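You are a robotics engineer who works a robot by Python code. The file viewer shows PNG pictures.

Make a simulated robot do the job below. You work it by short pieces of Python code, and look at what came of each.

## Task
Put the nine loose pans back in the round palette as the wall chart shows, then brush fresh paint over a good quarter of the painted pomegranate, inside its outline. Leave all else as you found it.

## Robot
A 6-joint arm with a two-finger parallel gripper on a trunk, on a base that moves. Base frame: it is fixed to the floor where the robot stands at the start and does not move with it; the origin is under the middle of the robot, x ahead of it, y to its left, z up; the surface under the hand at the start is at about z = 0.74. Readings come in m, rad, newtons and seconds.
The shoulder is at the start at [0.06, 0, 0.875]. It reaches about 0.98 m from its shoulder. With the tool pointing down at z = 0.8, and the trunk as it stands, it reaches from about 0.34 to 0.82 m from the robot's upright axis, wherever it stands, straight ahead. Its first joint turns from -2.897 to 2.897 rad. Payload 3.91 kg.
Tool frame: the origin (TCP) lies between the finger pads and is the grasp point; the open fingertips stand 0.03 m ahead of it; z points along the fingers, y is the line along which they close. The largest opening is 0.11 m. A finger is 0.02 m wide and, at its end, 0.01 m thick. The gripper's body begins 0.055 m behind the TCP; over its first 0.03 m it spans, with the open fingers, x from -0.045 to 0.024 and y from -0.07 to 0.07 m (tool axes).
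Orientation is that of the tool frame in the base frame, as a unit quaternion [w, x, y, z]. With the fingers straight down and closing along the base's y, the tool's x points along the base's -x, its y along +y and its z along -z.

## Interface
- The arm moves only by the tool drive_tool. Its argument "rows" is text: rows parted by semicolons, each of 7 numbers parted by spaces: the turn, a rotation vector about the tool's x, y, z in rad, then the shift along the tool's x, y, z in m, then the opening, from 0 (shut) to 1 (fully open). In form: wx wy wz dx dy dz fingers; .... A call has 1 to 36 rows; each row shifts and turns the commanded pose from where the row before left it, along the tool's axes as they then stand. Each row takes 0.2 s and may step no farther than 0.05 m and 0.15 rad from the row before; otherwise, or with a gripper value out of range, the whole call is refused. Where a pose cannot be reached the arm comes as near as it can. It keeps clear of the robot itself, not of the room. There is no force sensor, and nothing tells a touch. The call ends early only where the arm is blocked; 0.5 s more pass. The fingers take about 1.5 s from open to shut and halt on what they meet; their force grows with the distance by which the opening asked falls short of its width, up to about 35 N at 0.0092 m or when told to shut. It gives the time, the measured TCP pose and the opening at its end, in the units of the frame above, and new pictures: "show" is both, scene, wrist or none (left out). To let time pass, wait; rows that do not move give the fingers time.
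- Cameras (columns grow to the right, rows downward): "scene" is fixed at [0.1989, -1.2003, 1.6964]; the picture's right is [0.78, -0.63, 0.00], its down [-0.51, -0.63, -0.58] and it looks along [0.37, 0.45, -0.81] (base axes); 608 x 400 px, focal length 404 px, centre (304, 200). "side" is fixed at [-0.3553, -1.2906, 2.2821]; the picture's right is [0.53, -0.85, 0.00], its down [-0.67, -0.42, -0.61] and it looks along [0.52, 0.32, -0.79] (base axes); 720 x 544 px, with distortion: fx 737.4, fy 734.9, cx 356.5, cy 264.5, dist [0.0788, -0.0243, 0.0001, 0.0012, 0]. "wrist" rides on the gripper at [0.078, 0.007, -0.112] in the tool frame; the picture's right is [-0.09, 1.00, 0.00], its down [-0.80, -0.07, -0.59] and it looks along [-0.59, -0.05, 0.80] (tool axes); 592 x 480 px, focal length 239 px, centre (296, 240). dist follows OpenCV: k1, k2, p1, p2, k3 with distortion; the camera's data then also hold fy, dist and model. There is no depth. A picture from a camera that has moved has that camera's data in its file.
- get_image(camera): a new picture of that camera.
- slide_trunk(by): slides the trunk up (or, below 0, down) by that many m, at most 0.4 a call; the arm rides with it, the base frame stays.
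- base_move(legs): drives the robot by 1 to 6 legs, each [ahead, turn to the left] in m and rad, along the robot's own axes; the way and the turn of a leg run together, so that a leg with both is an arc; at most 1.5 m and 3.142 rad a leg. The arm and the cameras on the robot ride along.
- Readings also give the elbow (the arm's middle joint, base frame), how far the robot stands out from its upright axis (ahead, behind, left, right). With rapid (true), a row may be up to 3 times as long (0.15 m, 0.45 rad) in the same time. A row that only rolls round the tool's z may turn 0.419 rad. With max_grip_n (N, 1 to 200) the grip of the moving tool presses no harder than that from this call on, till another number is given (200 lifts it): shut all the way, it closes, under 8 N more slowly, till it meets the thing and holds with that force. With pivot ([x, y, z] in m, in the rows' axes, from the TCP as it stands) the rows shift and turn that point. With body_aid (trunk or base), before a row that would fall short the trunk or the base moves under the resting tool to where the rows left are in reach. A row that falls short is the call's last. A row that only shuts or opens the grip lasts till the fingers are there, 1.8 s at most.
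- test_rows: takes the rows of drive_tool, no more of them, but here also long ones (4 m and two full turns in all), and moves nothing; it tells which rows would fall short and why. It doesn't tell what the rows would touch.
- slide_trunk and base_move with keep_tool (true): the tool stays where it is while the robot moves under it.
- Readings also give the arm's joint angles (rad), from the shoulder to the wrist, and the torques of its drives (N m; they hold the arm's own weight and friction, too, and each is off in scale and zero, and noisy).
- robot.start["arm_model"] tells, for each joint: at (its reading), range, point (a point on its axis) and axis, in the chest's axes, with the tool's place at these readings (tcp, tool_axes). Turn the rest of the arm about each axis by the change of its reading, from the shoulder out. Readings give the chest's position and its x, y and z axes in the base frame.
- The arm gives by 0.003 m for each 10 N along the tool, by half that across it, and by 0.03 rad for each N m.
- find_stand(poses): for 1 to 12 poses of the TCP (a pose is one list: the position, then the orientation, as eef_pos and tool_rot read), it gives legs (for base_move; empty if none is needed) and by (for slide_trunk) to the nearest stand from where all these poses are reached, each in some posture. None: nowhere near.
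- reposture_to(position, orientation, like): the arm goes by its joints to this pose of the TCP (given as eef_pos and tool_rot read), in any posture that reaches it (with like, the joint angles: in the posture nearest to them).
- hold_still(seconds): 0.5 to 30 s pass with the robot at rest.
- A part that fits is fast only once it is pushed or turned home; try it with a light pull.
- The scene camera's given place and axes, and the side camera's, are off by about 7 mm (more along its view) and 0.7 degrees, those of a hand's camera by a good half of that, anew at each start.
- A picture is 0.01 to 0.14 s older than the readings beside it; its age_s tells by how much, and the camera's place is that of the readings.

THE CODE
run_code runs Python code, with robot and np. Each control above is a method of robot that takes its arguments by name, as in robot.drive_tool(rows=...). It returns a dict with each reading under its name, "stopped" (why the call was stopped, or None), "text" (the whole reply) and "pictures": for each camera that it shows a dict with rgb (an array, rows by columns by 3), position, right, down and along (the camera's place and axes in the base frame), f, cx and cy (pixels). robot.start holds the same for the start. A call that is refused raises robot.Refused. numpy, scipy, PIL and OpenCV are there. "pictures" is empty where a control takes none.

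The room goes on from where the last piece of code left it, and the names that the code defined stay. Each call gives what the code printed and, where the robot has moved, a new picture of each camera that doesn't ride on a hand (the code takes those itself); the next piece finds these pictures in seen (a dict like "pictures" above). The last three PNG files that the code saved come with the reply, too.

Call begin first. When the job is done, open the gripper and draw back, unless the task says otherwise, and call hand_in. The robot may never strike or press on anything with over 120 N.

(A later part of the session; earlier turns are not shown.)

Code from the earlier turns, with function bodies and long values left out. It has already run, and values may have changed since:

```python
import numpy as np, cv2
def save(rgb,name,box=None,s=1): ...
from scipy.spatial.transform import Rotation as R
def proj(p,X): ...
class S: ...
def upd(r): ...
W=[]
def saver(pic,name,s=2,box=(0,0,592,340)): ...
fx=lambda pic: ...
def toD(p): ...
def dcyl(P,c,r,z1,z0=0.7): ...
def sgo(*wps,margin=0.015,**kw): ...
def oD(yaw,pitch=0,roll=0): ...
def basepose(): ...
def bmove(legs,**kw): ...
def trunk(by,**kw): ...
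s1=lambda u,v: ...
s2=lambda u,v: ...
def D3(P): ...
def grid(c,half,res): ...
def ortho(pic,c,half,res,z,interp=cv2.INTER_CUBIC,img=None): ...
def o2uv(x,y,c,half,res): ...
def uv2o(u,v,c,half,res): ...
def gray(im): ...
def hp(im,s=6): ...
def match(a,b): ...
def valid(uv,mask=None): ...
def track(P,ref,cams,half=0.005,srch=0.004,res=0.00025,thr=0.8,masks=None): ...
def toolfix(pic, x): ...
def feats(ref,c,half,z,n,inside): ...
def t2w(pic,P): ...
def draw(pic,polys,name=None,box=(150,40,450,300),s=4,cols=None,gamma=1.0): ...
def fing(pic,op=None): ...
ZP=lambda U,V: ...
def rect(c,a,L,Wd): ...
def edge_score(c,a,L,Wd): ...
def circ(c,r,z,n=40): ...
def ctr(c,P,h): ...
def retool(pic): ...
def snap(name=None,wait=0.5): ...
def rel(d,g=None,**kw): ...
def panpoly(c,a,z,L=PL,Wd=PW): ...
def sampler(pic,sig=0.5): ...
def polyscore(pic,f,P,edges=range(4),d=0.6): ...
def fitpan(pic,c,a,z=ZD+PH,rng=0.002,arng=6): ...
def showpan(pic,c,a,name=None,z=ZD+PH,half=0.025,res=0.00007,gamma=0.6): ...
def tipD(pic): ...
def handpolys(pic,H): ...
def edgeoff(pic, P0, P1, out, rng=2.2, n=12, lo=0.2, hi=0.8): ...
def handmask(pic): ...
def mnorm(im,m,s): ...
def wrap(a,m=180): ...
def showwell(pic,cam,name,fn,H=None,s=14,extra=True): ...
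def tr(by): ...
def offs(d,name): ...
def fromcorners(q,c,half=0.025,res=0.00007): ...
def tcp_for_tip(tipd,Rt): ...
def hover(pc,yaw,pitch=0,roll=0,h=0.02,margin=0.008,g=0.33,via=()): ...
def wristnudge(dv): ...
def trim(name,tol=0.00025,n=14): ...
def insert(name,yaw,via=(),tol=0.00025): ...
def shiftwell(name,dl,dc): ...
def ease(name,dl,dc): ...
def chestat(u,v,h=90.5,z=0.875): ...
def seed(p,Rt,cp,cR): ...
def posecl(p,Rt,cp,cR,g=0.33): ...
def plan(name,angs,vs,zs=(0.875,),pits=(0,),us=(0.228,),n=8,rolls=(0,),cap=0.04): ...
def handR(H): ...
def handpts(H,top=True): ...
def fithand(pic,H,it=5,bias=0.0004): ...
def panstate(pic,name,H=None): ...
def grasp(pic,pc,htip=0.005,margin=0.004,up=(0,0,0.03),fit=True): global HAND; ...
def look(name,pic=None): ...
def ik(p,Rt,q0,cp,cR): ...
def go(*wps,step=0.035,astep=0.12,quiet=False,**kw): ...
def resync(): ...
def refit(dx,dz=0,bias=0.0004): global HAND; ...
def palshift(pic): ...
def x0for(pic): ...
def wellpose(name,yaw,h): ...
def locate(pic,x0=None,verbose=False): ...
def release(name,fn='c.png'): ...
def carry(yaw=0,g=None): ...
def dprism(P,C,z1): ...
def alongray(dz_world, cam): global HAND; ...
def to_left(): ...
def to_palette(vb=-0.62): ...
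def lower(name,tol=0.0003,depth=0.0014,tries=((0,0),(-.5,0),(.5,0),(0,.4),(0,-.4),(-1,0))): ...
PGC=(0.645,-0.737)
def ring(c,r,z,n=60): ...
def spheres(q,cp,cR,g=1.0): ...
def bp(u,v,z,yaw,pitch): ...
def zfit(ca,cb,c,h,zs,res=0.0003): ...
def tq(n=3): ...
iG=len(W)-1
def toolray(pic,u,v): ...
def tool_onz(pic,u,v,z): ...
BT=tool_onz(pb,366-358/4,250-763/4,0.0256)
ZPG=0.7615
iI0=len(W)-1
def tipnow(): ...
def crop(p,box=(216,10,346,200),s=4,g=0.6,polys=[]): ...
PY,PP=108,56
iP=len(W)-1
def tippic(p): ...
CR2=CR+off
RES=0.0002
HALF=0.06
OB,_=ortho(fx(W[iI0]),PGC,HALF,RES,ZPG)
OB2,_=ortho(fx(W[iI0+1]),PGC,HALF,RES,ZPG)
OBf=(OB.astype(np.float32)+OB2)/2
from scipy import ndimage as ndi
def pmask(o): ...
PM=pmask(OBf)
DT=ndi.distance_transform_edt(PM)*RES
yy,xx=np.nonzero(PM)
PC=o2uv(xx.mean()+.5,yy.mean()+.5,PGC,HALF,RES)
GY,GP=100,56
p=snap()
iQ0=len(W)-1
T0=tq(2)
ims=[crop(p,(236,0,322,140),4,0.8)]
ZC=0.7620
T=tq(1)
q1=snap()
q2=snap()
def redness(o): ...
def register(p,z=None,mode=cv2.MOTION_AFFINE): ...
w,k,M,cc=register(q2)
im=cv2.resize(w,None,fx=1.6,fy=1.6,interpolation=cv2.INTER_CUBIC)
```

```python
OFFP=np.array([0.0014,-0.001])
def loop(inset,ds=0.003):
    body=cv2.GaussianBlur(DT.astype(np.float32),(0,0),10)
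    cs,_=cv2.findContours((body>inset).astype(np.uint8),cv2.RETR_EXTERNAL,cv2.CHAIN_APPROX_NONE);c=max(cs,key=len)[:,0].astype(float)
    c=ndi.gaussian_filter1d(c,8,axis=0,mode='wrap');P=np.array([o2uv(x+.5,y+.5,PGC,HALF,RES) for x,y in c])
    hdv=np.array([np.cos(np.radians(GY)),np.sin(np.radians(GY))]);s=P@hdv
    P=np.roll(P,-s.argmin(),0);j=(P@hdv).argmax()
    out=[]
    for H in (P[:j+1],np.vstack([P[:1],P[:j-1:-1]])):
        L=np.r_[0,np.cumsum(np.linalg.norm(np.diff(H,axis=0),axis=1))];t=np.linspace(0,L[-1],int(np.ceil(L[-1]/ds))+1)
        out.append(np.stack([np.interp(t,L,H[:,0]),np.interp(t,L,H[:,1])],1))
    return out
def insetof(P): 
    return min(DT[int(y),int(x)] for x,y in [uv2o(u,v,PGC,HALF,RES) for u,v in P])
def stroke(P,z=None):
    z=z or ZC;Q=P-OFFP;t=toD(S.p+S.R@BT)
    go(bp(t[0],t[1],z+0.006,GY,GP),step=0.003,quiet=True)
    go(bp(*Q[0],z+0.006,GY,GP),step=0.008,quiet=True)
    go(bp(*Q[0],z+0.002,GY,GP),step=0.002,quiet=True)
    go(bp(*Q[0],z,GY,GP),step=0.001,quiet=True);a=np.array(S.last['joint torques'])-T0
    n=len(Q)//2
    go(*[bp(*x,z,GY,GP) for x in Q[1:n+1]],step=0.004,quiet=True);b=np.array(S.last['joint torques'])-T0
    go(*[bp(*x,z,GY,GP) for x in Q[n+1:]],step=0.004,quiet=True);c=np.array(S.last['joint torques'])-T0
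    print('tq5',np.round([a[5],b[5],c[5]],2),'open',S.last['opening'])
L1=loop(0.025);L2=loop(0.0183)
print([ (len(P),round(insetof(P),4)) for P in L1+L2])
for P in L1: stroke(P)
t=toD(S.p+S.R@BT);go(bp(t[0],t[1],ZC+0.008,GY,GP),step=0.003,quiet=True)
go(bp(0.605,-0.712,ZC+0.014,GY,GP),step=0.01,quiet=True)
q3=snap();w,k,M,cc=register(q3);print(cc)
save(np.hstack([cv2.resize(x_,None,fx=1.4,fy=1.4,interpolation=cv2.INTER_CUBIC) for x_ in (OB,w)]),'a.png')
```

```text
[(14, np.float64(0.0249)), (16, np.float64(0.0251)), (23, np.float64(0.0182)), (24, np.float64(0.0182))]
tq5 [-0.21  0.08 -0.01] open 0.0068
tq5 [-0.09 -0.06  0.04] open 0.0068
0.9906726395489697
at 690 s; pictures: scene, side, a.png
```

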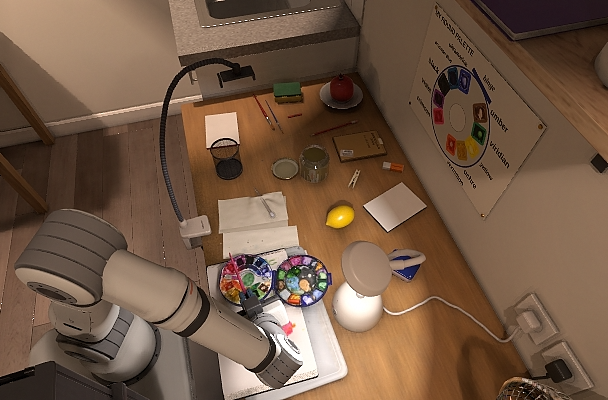

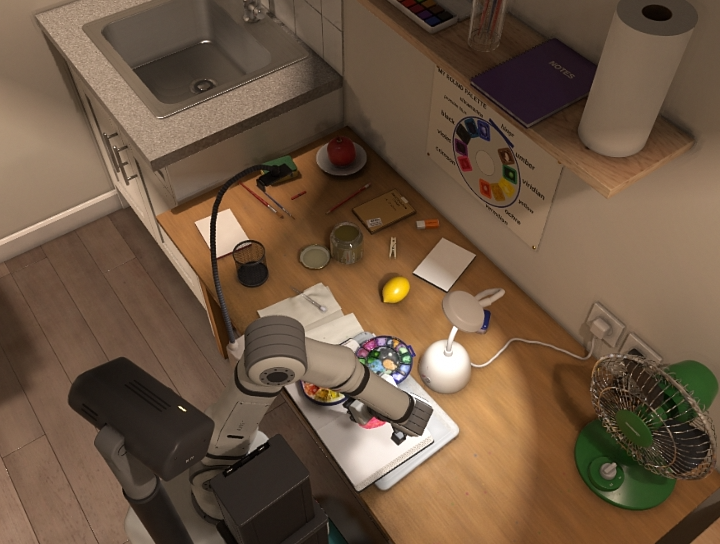

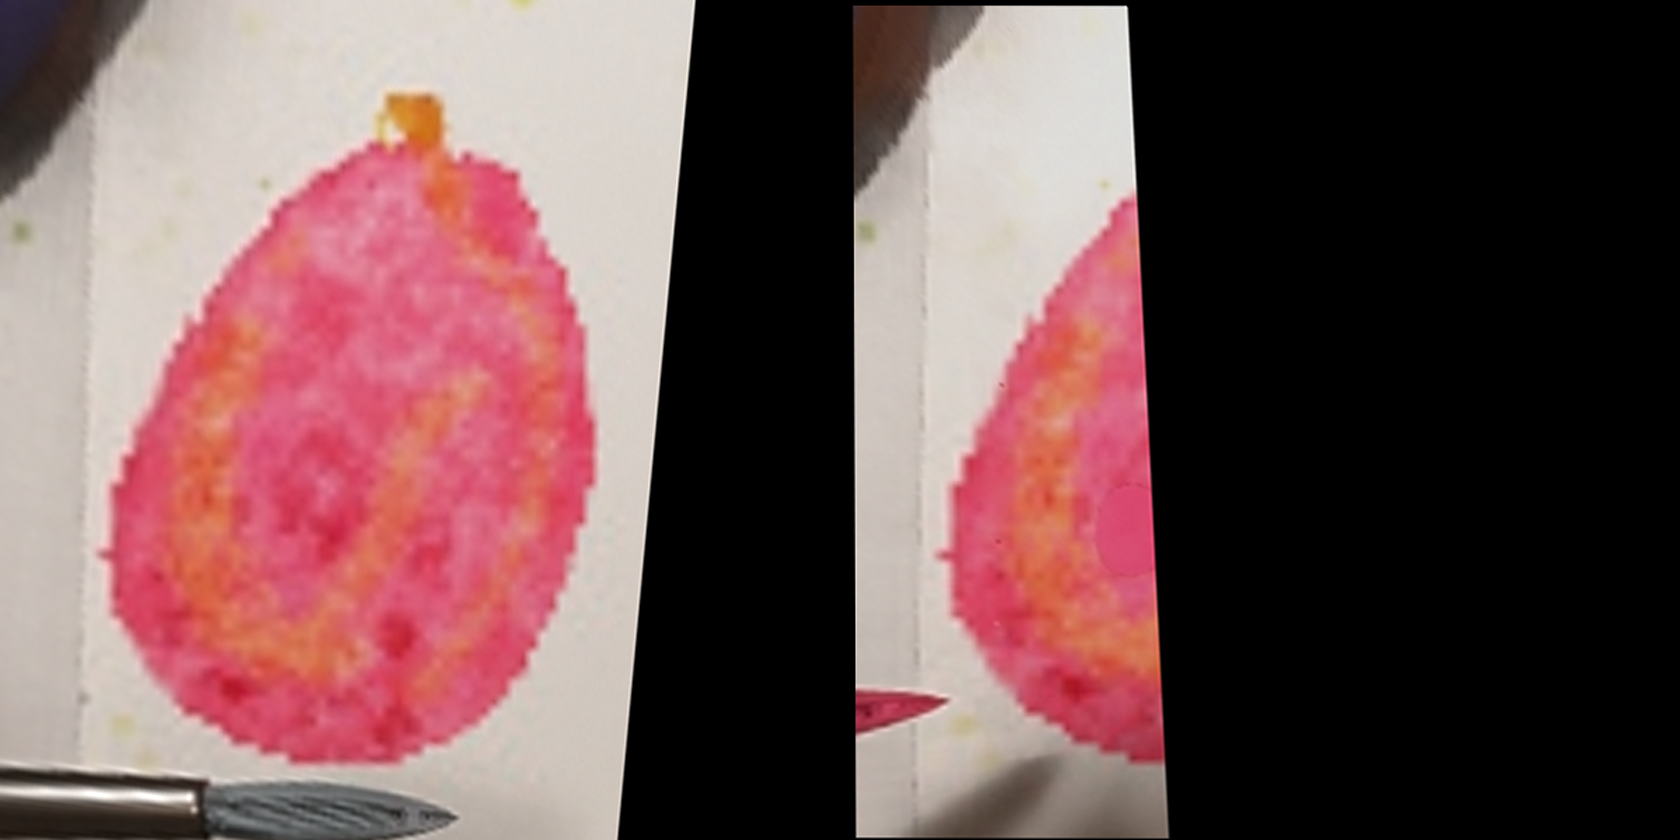

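```python
VIEW=bp(0.600,-0.765,ZC+0.016,GY,GP)
sgo(VIEW,step=0.015,margin=0.02)
q3=snap();w,k,M,cc=register(q3);print(cc)
save(np.hstack([cv2.resize(x_,None,fx=1.4,fy=1.4,interpolation=cv2.INTER_CUBIC) for x_ in (OB,w)]),'a.png')
saver(q3,'b.png',4,(120,0,400,200))
```

```text
clear [(0.07, 'book', 'cam'), (0.074, 'palette', 'btail'), (0.091, 'desk', 'cam'), (0.099, 'lamphead', 'wrist')] ikerr 0.0000 maxdq 0.05 qend [ 2.23  0.32  0.    2.19  0.61  1.48 -2.71]
t 691.2 pos [ 0.2735 -0.9107  0.8559] err mm [ 0.5489  1.4634 -2.2351] rot err [ 0.0026 -0.0007  0.0015] open 0.0068 q [2.231, 0.318, 0.0, 2.194, 0.618, 1.471, -2.719] stop None
0.9625880966798535
at 692 s; pictures: scene, side, a.png, b.png
```

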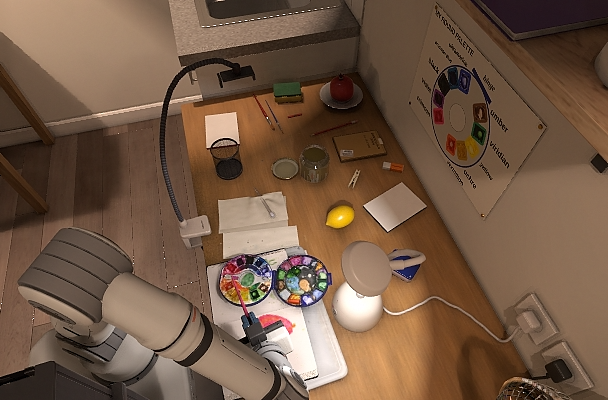

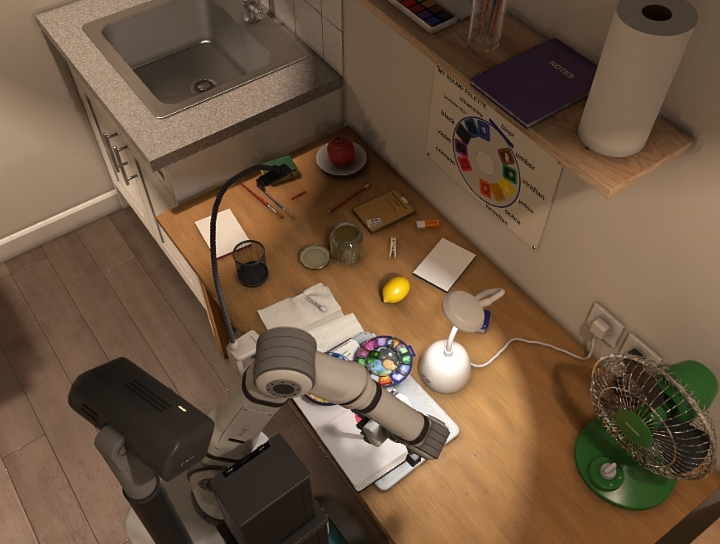

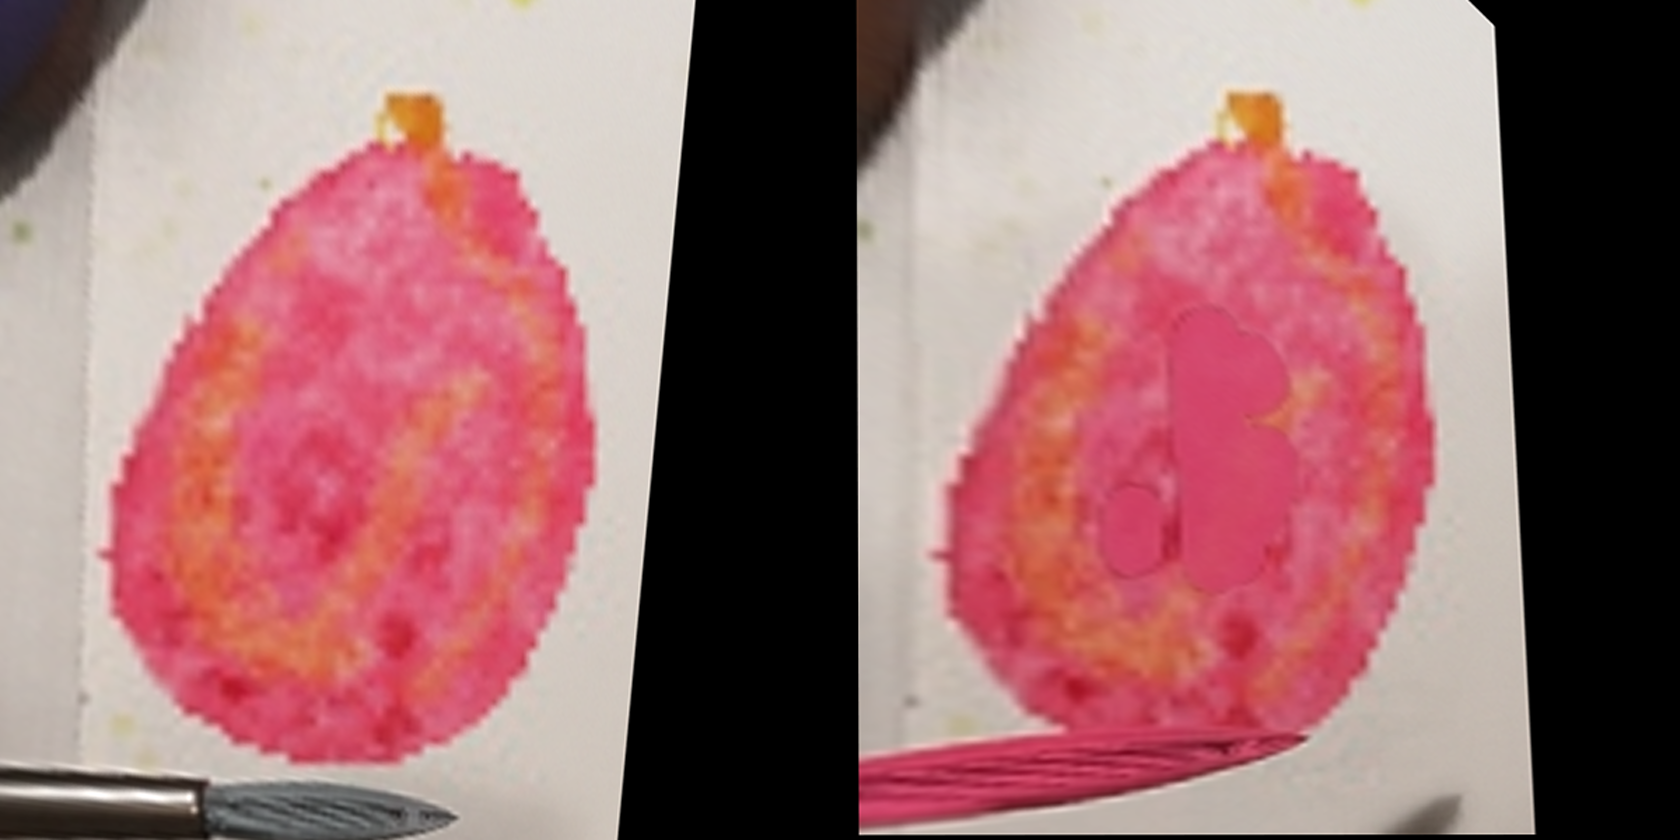

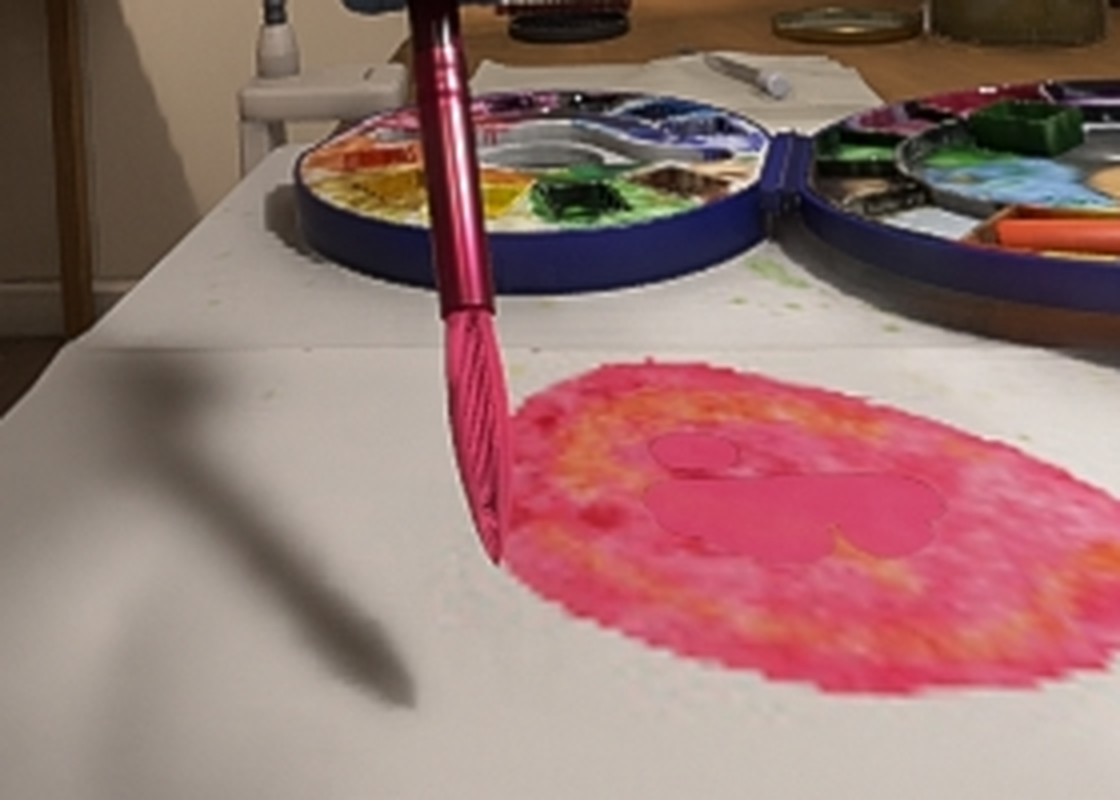

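```python
ZC=0.7611
def stroke(P,z=None):
    z=z or ZC;Q=P-OFFP;t=toD(S.p+S.R@BT)
    go(bp(t[0],t[1],max(t[2],z+0.007),GY,GP),step=0.003,quiet=True)
    go(bp(*Q[0],z+0.007,GY,GP),step=0.008,quiet=True)
    go(bp(*Q[0],z+0.003,GY,GP),step=0.002,quiet=True)
    go(bp(*Q[0],z,GY,GP),step=0.001,quiet=True);a=np.array(S.last['joint torques'])-T0
    n=len(Q)//2
    go(*[bp(*x,z,GY,GP) for x in Q[1:n+1]],step=0.004,quiet=True);b=np.array(S.last['joint torques'])-T0
    go(*[bp(*x,z,GY,GP) for x in Q[n+1:]],step=0.004,quiet=True);c=np.array(S.last['joint torques'])-T0
    print('tq5',np.round([a[5],b[5],c[5]],2),'open',S.last['opening'])
def view():
    t=toD(S.p+S.R@BT);go(bp(t[0],t[1],ZC+0.012,GY,GP),step=0.003,quiet=True)
    go(bp(0.596,-0.765,0.778,GY,GP),step=0.015,quiet=True)
    q3=snap();w,k,M,cc=register(q3);print(cc,M.round(3).tolist())
    save(np.hstack([cv2.resize(x_,None,fx=1.4,fy=1.4,interpolation=cv2.INTER_CUBIC) for x_ in (OB,w)]),'a.png');return w,k
for P in L1+L2: stroke(P)
w,k=view()
```

```text
tq5 [-0.51 -0.12  0.04] open 0.0068
tq5 [-0.15 -0.01 -0.01] open 0.0068
tq5 [ 0.11 -0.08  0.07] open 0.0068
tq5 [0.01 0.05 0.07] open 0.0068
0.9488796404161096 [[1.0219999551773071, -0.0010000000474974513, -12.520000457763672], [0.0, 1.0089999437332153, -4.603000164031982]]
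at 728 s; pictures: scene, side, a.png
```

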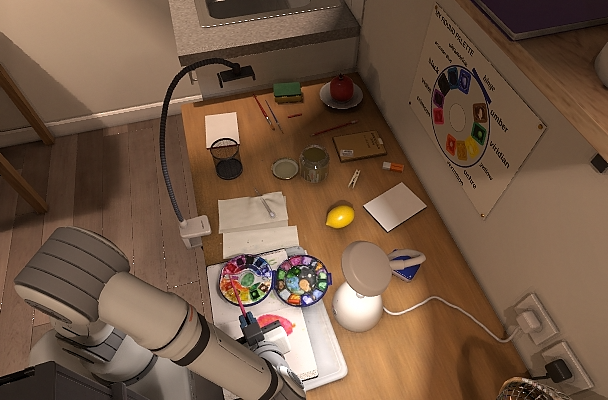

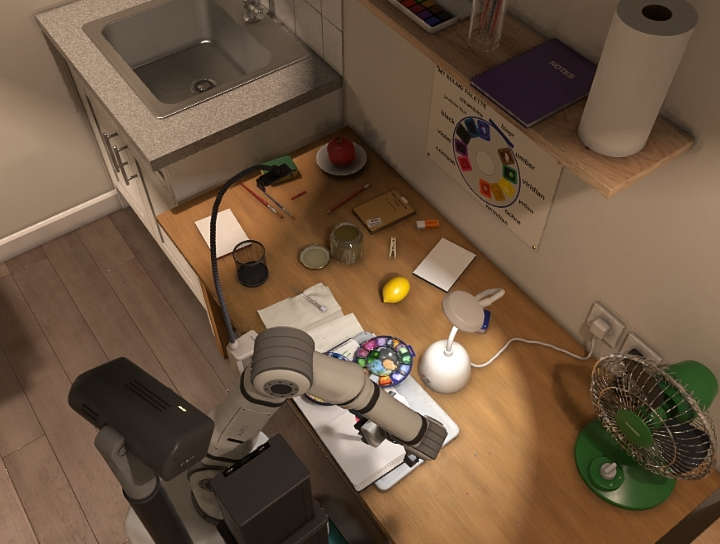

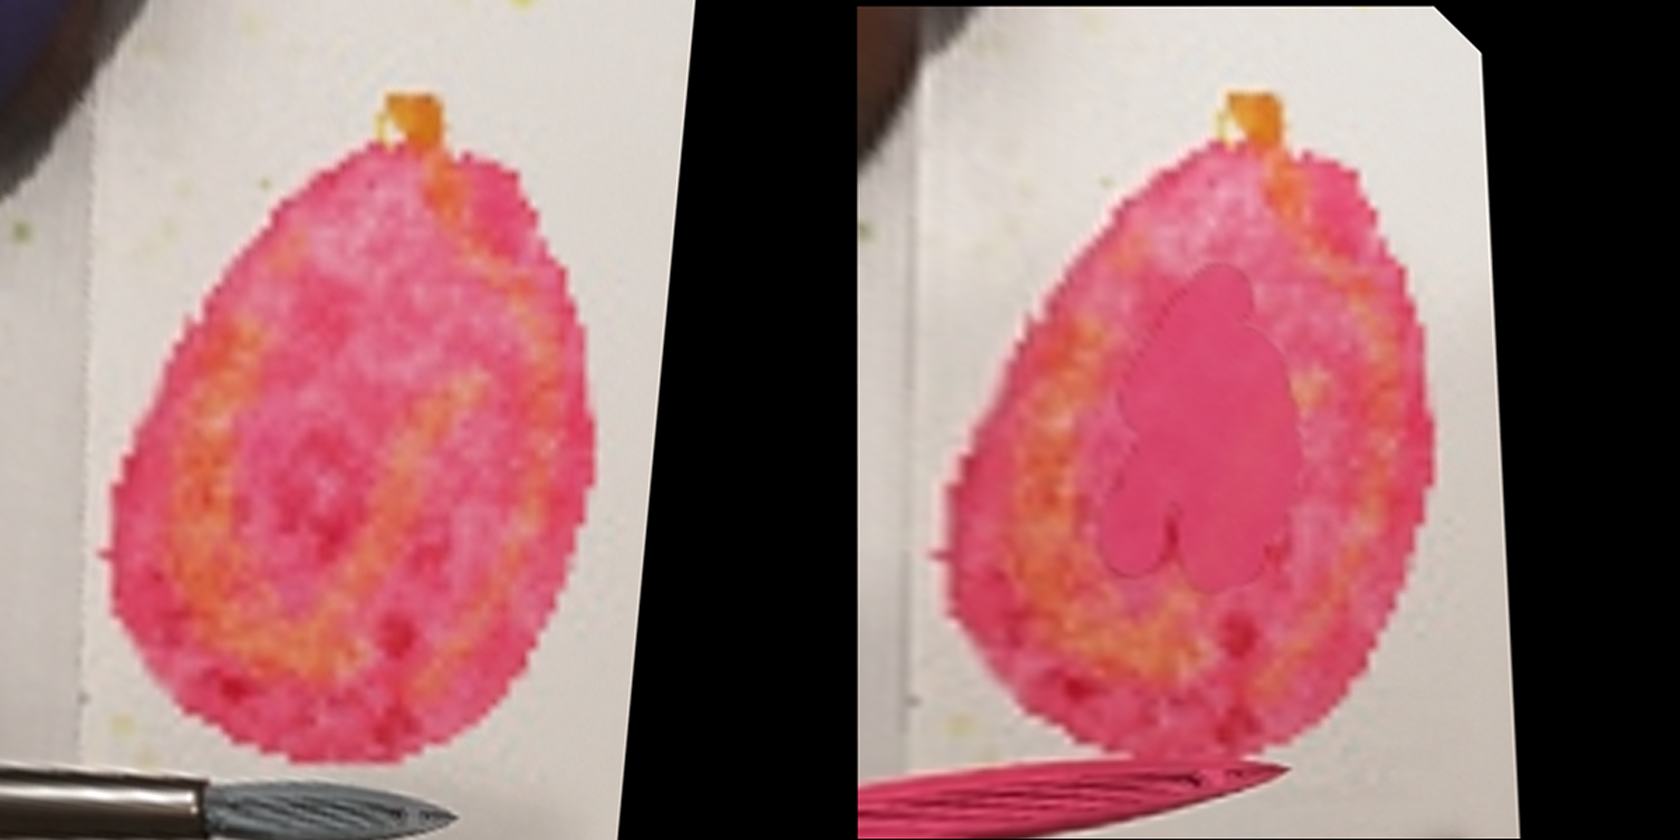

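```python
ids=[iG+1,iI0,iP,iQ0,len(W)-2,len(W)-1]
ims=[]
for i in ids:
    ims.append(crop(W[i],(270,40,310,300),3.7,0.6))
a=np.hstack(ims)
for y in range(0,a.shape[0],74): a[y,::6]=(0,255,0)
save(a,'a.png')
ims=[crop(W[i],(270,50,300,135),10,0.7) for i in ids];a=np.hstack(ims)
for y in range(0,a.shape[0],50): a[y,::6]=(0,255,0)
save(a,'b.png')
```

```text
at 728 s; pictures: a.png, b.png
```

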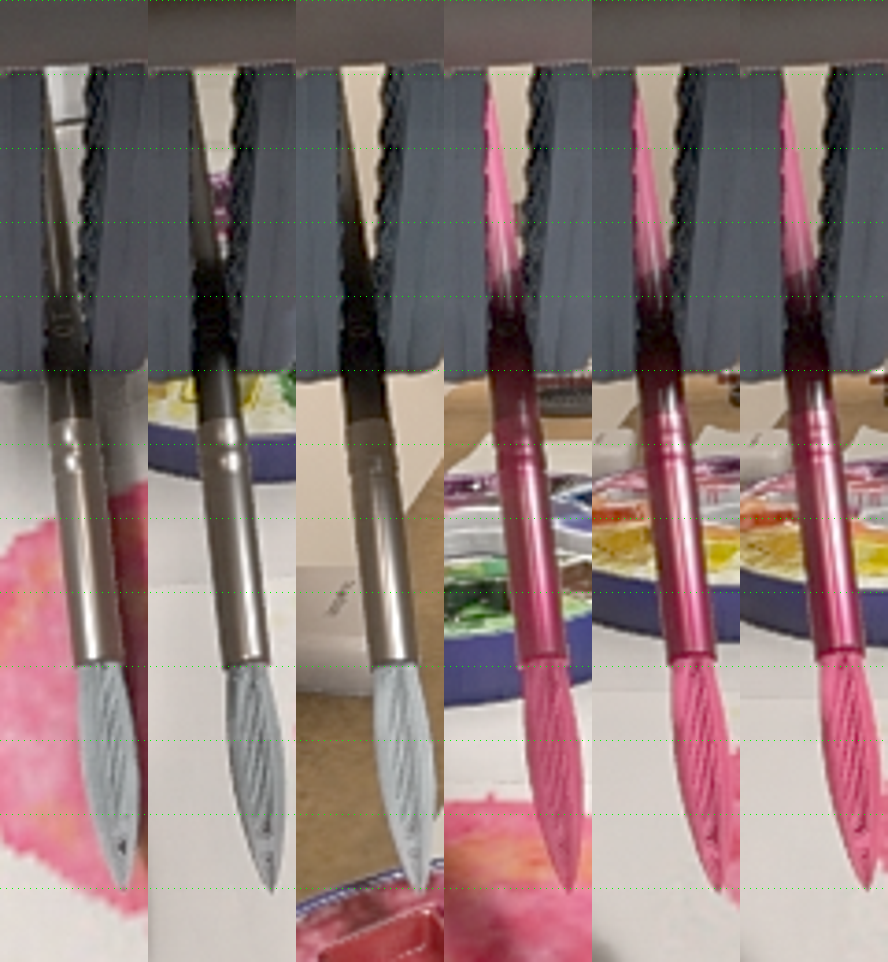

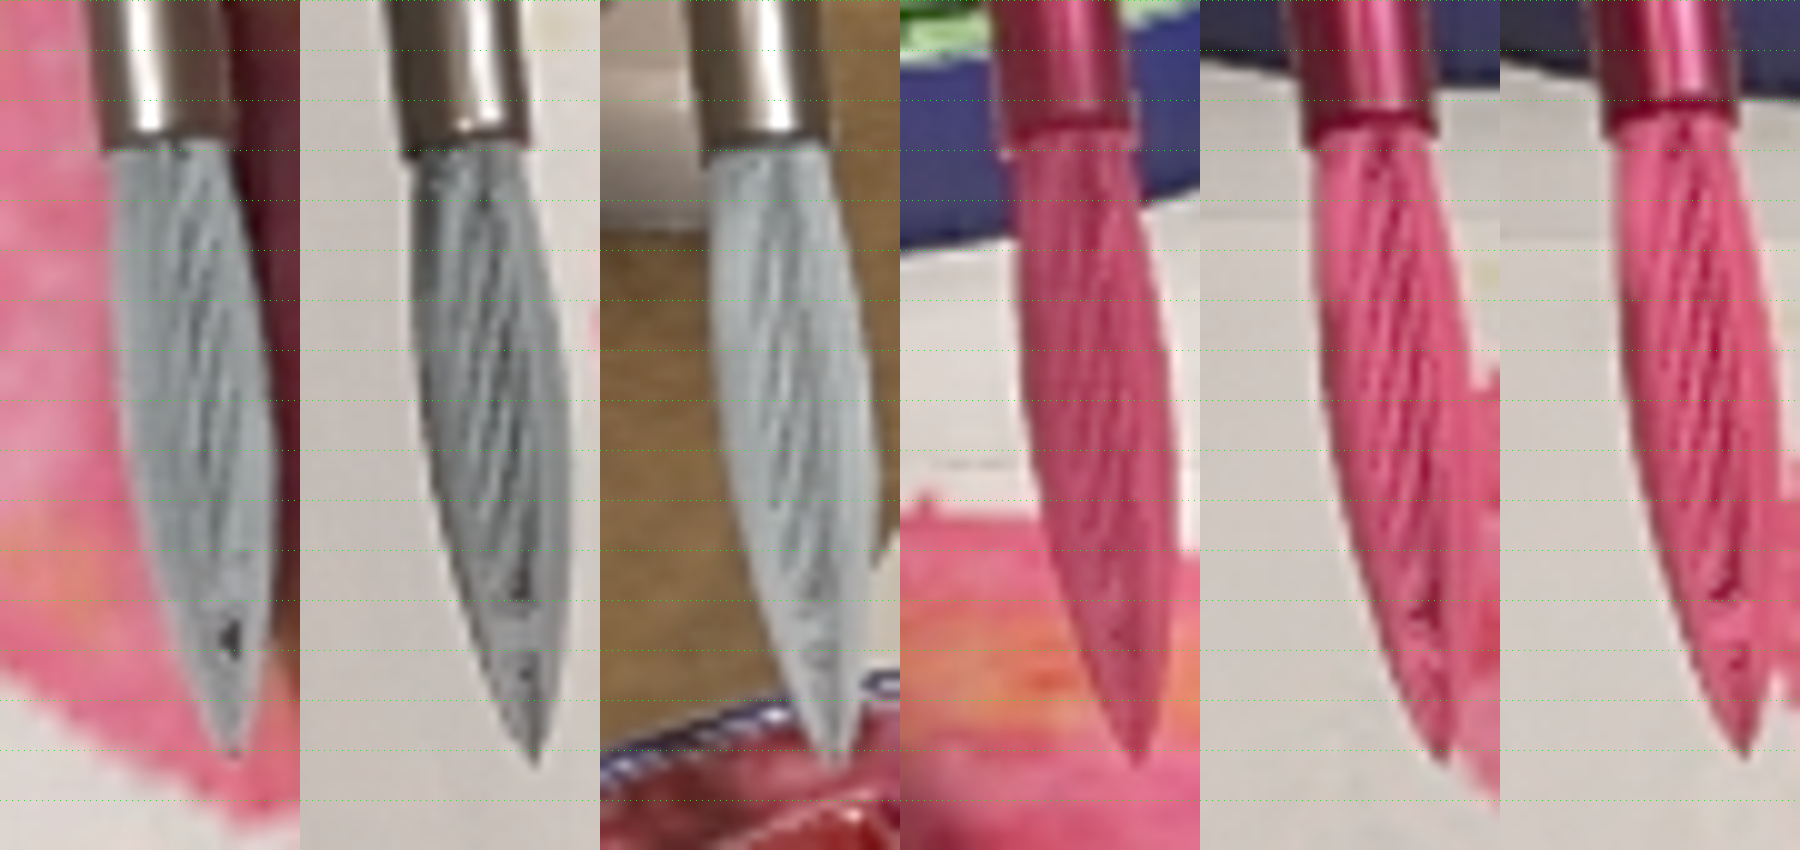

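```python
r=robot.drive_tool(rows='0 0 0 0 0 0 0',max_grip_n=200);upd(r);print(r['opening'])
def t5(): 
    r=robot.hold_still(seconds=0.5);upd(r);return r['joint torques'][5]-T0[5]
S.zc=0.7605
def seek(zmin=0.754,thr=-0.13):
    v=S.last['joint torques'][5]-T0[5];n=0
    while v>thr and S.zc>zmin and n<5:
        tr(-0.0005);S.zc-=0.0005;v=S.last['joint torques'][5]-T0[5];n+=1
    return round(v,2)
def stroke2(P,seg=3):
    Q=P-OFFP;t=toD(S.p+S.R@BT);log=[]
    go(bp(t[0],t[1],max(t[2],S.zc+0.007),GY,GP),step=0.003,quiet=True)
    go(bp(*Q[0],S.zc+0.007,GY,GP),step=0.008,quiet=True)
    go(bp(*Q[0],S.zc+0.003,GY,GP),step=0.002,quiet=True)
    S.zc+=0.0005
    go(bp(*Q[0],S.zc,GY,GP),step=0.001,quiet=True);log.append((seek(),round(S.zc,4)))
    for i in range(1,len(Q),seg):
        go(*[bp(*x,S.zc,GY,GP) for x in Q[i:i+seg]],step=0.004,quiet=True);log.append((seek(),round(S.zc,4)))
    print([(float(a),b) for a,b in log],S.last['opening'])
OFFP=np.array([0.0016,-0.002])
stroke2(L2[1])
w,k=view()
```

```text
0.0068
[(-0.54, 0.76), (-0.65, 0.759), (-0.67, 0.758), (-0.66, 0.757), (-0.33, 0.756), (-0.62, 0.7555), (-0.23, 0.7545), (-0.74, 0.754), (-0.68, 0.7535)] 0.0068
0.9259574544665427 [[1.0210000276565552, -0.0010000000474974513, -11.687999725341797], [0.0010000000474974513, 1.0099999904632568, -4.427000045776367]]
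at 751 s; pictures: scene, side, a.png
```

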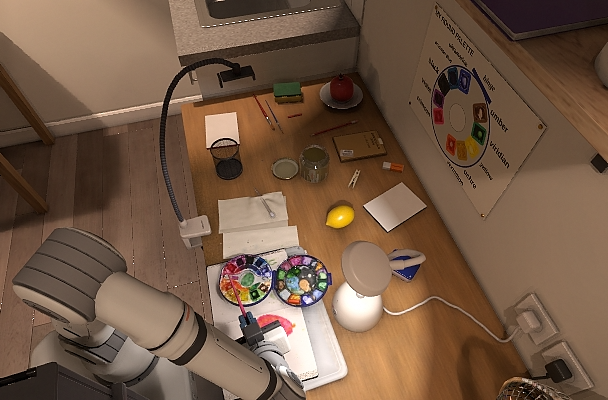

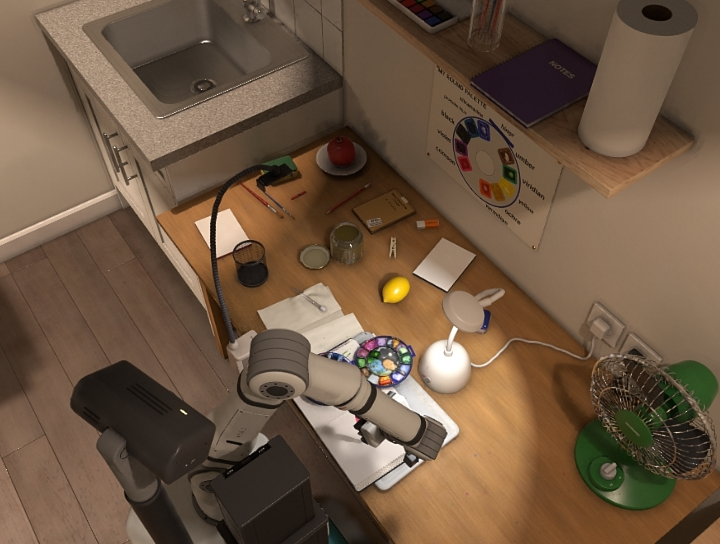

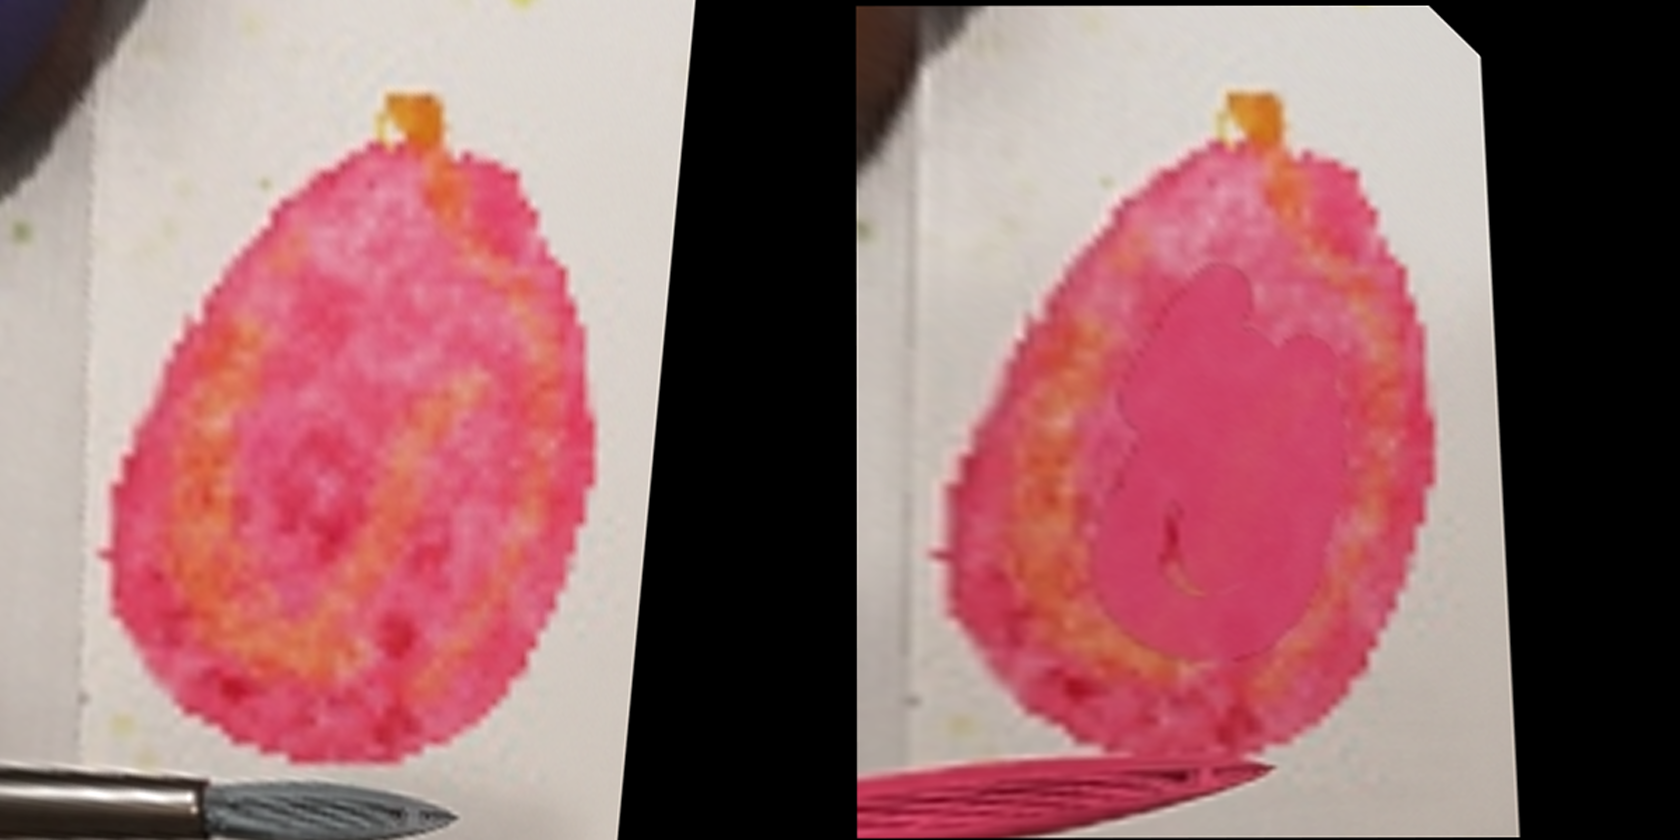

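```python
pc=W[-1]
ims=[crop(W[i],(262,40,312,300),3.7,0.6) for i in (iP,len(W)-2,len(W)-1)];a=np.hstack(ims)
for y in range(0,a.shape[0],74): a[y,::6]=(0,255,0)
b=np.hstack([crop(W[i],(262,50,302,146),10,0.7) for i in (iP,len(W)-1)])
for y in range(0,b.shape[0],50): b[y,::6]=(0,255,0)
save(np.hstack([a[:960],b[:960]]),'a.png')
# painted area from lost texture: local agreement with the fresh colour
def fresh(w):
    f=w.astype(np.float32);ch=f/f.sum(2,keepdims=True).clip(1)
    c0=np.median(ch[300:360,250:310].reshape(-1,3),0)
    d=np.linalg.norm(cv2.GaussianBlur(ch,(0,0),1.5)-c0,axis=2)
    return d
poly=np.array([(1220,263),(1245,273),(1253,295),(1250,323),(1278,345),(1295,334),(1320,335),(1340,360),(1343,420),(1347,480),(1335,530),(1330,575),(1312,610),(1285,640),(1250,660),(1220,662),(1170,657),(1130,642),(1100,610),(1089,560),(1098,520),(1108,480),(1135,440),(1118,400),(1130,360),(1160,315),(1190,280)],float)
poly[:,0]-=840;A=cv2.contourArea(poly.astype(np.float32))*(0.2/1.4)**2;print(A,A/(PM.sum()*0.04))
im=cv2.resize(w,None,fx=1.4,fy=1.4,interpolation=cv2.INTER_CUBIC);cv2.polylines(im,[poly.astype(np.int32)],True,(0,255,0),1);save(im,'b.png')
s=seen['scene']['rgb'];save(cv2.resize(s[280:380,210:330],None,fx=8,fy=8,interpolation=cv2.INTER_CUBIC),'c.png') if 'scene' in seen else None
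```

```text
1525.8469387755106 0.31667613167566927
at 751 s; pictures: a.png, b.png, c.png
```

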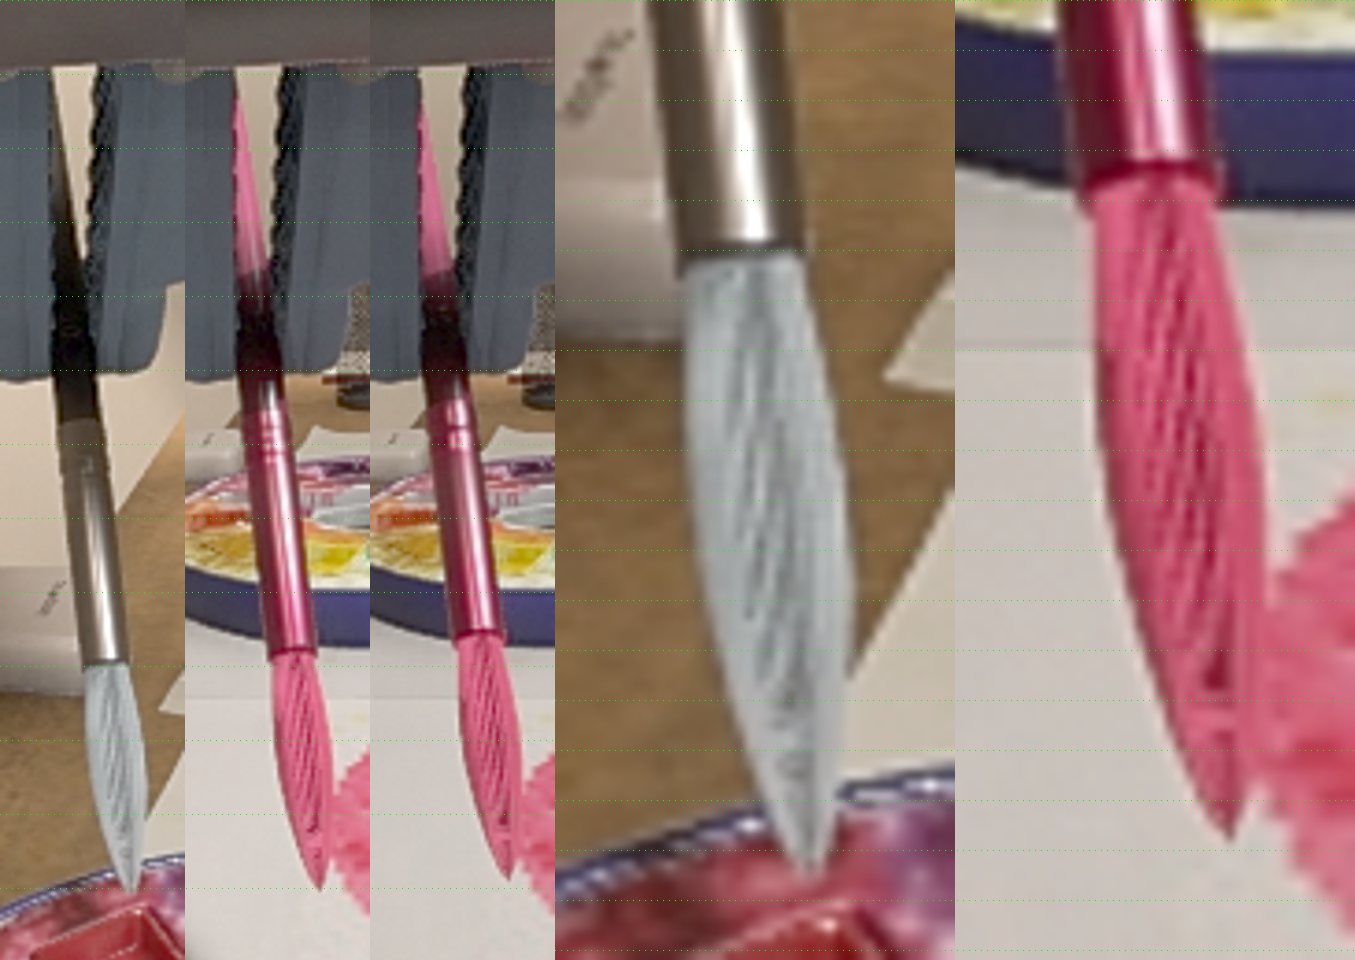

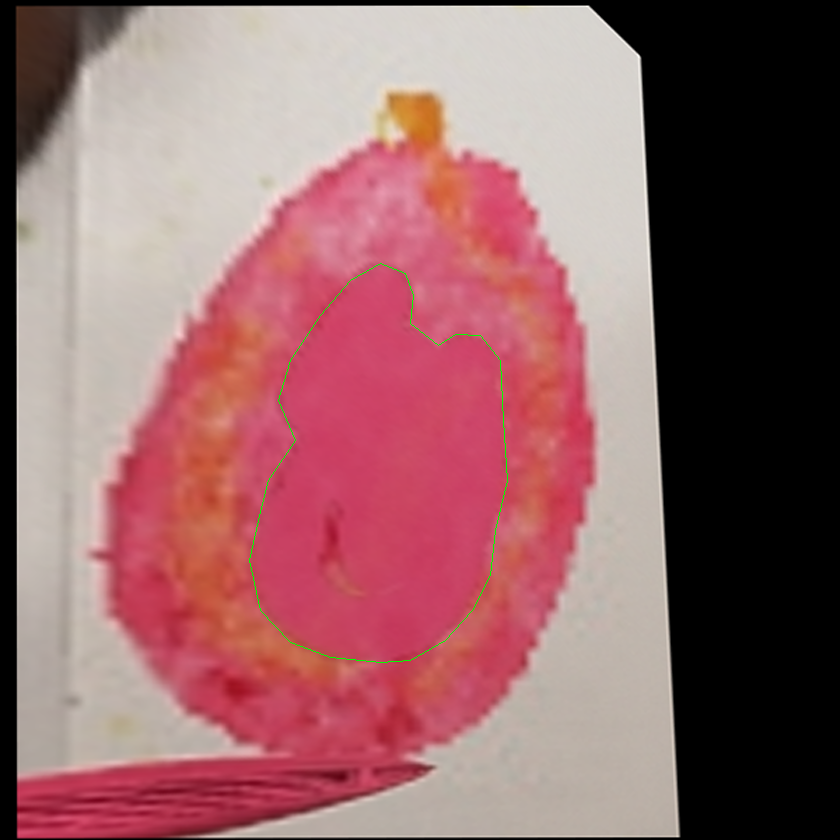

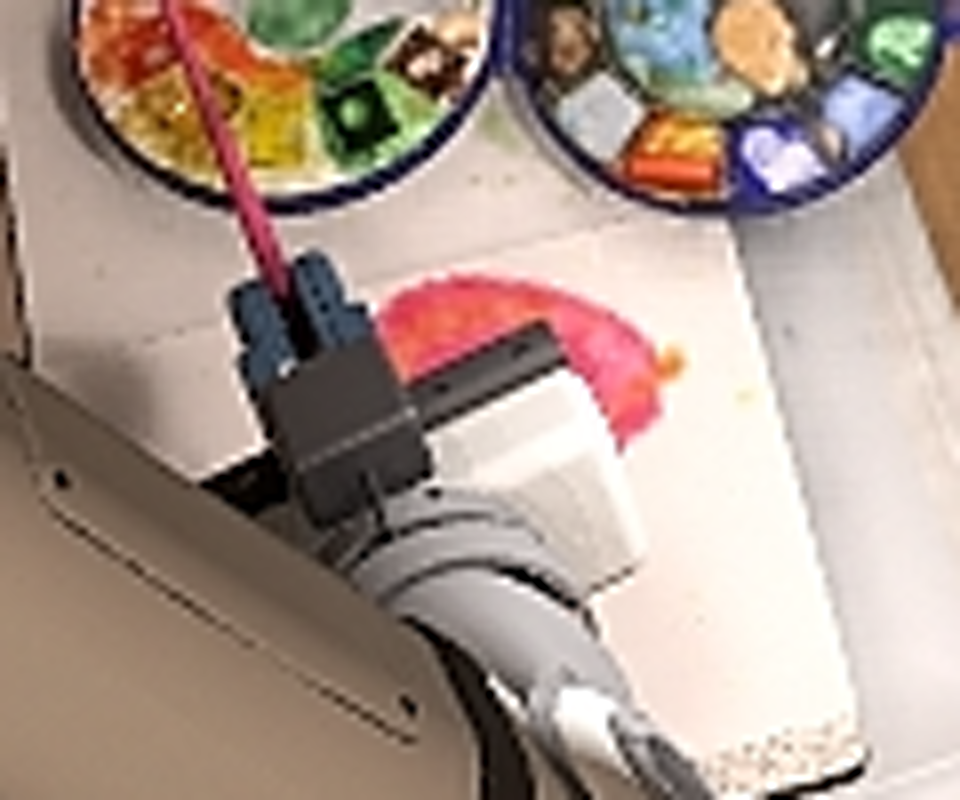

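```python
from scipy.optimize import least_squares
BT0=BT.copy()
def projtool(pic,P): return proj(fx(pic),t2w(pic,P))
# where the three marks lie along the brush, from the untilted picture
f_t=tool_onz(W[iP],276.7,58.2,0.0256);f_a=tool_onz(W[iP],283.2,120.2,0.0256-0.0033);f_b=tool_onz(W[iP],290.5,186.2,0.0256-0.0038);print(f_t,f_a,f_b)
def bpts(x):
    th=x[2];Rr=R.from_rotvec([0,th,0]).as_matrix();c=np.array([0,0,0.0256])
    return np.array([Rr@(f-c)+c+[x[0],0,x[1]] for f in (f_t,f_a,f_b)])
up=oD(GY,GP).T@np.array([0,0,1.])
def resb(x):
    P=bpts(x);uv=projtool(pc,P)
    return np.r_[(uv[:,1]-[61.8,128.5,191.6])/[0.5,0.5,0.8],((P[0]-f_t)@up-0.0100)/0.001,x[0]/0.002,x[1]/0.002]
s=least_squares(resb,[0,0,0.2]);print(s.x*[1000,1000,57.3],s.fun.round(2));P=bpts(s.x);print(P)
BT=tool_onz(pc,274.4,61.8,P[0][2]);TH=s.x[2];BA=np.array([np.cos(TH),0,-np.sin(TH)]);print(BT,BA,toD(oD(GY,GP)@(BT-BT0))*1000)
```

```text
[0.0798 0.0007 0.0256] [0.0549 0.0008 0.0223] [0.0198 0.0008 0.0218]
[-0.0023 -1.1456 10.649 ] [ 0.1   0.   -0.32  0.02 -0.   -0.57]
[[0.0784 0.0007 0.0097]
 [0.0534 0.0008 0.0111]
 [0.0188 0.0008 0.0171]]
[0.0784 0.0007 0.0097] [ 0.9828  0.     -0.1848] [  2.0643 -12.4428   9.7054]
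at 751 s; pictures: none, as the robot has not moved
```

```python
GP=60;OFFP=np.array([0.0011,0.0008]);ZT=0.7636
def px(P,ds=0.003):
    H=np.array([o2uv(x/1.4,y/1.4,PGC,HALF,RES) for x,y in P]);L=np.r_[0,np.cumsum(np.linalg.norm(np.diff(H,axis=0),axis=1))];t=np.linspace(0,L[-1],int(np.ceil(L[-1]/ds))+1)
    return np.stack([np.interp(t,L,H[:,0]),np.interp(t,L,H[:,1])],1)
SA=px([(466,350),(448,300),(415,272)]);SB=px([(378,590),(340,572),(332,525)]);SC=px([(335,345),(292,415),(264,490),(258,550)])
print([round(insetof(P),4) for P in (SA,SB,SC)])
def tilt(dz):
    # the brush turns about the grip so that its tip stands dz higher
    global BT,BA,TH
    up=oD(GY,GP).T@np.array([0,0,1.]);c=np.array([0,0.0007,0.0245]);d=np.cross([0,1,0],BT-c)@up;a=dz/d
    Rr=R.from_rotvec([0,a,0]).as_matrix();BT=Rr@(BT-c)+c;BA=Rr@BA;TH+=a
def stroke3(P,seg=4):
    Q=P-OFFP;log=[];hv=np.array([np.cos(np.radians(GY)),np.sin(np.radians(GY))])
    go(bp(*Q[0],ZT+0.009,GY,GP),step=0.01,quiet=True)
    go(bp(*Q[0],ZT+0.004,GY,GP),step=0.002,quiet=True)
    S.zc=ZT+0.001
    go(bp(*Q[0],S.zc,GY,GP),step=0.001,quiet=True);v=seek(0.757)
    if v>-0.13: v=seek(0.757)
    log.append((v,round(S.zc,4)));z0=S.zc
    for i in range(1,len(Q),seg):
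        go(*[bp(*(x+hv*1.1*(z0-S.zc)),S.zc,GY,GP) for x in Q[i:i+seg]],step=0.004,quiet=True)
        log.append((seek(0.757) if i+seg<len(Q) else S.last['joint torques'][5]-T0[5],round(S.zc,4)))
    rel([0,0,0.004],step=0.002);rel([0,0,0.006]);tilt(ZT-S.zc)
    print([(round(float(a),2),b) for a,b in log],S.last['opening'],'tilt',round(np.degrees(TH),1))
sgo(bp(0.63,-0.74,0.778,GY,GP),step=0.012,margin=0.02)
T0=tq(3);print(T0.round(2))
for P in (SC,SB,SA): stroke3(P)
def view():
    sgo(bp(0.592,-0.772,0.784,GY,56),step=0.015,quiet=True)
    q3=snap();w,k,M,cc=register(q3);print(cc,M.round(3).tolist())
    save(np.hstack([cv2.resize(x_,None,fx=1.4,fy=1.4,interpolation=cv2.INTER_CUBIC) for x_ in (OB,w)]),'a.png');return w,k
w,k=view()
```

```text
[np.float64(0.0166), np.float64(0.0236), np.float64(0.0188)]
clear [(0.054, 'book', 'cam'), (0.069, 'palette', 'btail'), (0.075, 'desk', 'cam'), (0.088, 'lampbase', 'body')] ikerr 0.0000 maxdq 0.04 qend [ 2.14  0.36  0.    2.16  0.72  1.5  -2.68]
t 752.7 pos [ 0.3129 -0.8886  0.85  ] err mm [ 1.0152  4.2947 -0.7543] rot err [-0.0017 -0.0024  0.0009] open 0.0068 q [2.135, 0.351, 0.0, 2.169, 0.721, 1.489, -2.686] stop None
[ -0.13 -15.36  -0.08  -4.94   0.43   0.86   0.05]
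[(-0.14, 0.7646), (-0.22, 0.7626), (-0.72, 0.7616), (-0.18, 0.7616)] 0.0068 tilt 12.9
[(-0.68, 0.7626), (-0.24, 0.7626), (-0.15, 0.7626)] 0.0068 tilt 13.9
[(-0.25, 0.7636), (-0.18, 0.7636), (0.07, 0.7636)] 0.0068 tilt 13.9
clear [(0.05, 'book', 'cam'), (0.063, 'palette', 'btail'), (0.068, 'lampbase', 'body'), (0.071, 'desk', 'cam')] ikerr 0.0000 maxdq 0.04 qend [ 2.23  0.27  0.    2.22  0.61  1.48 -2.71]
0.923320734931593 [[1.0130000114440918, -0.003000000026077032, -3.0390000343322754], [0.004000000189989805, 0.9980000257492065, 1.3839999437332153]]
at 782 s; pictures: scene, side, a.png
```

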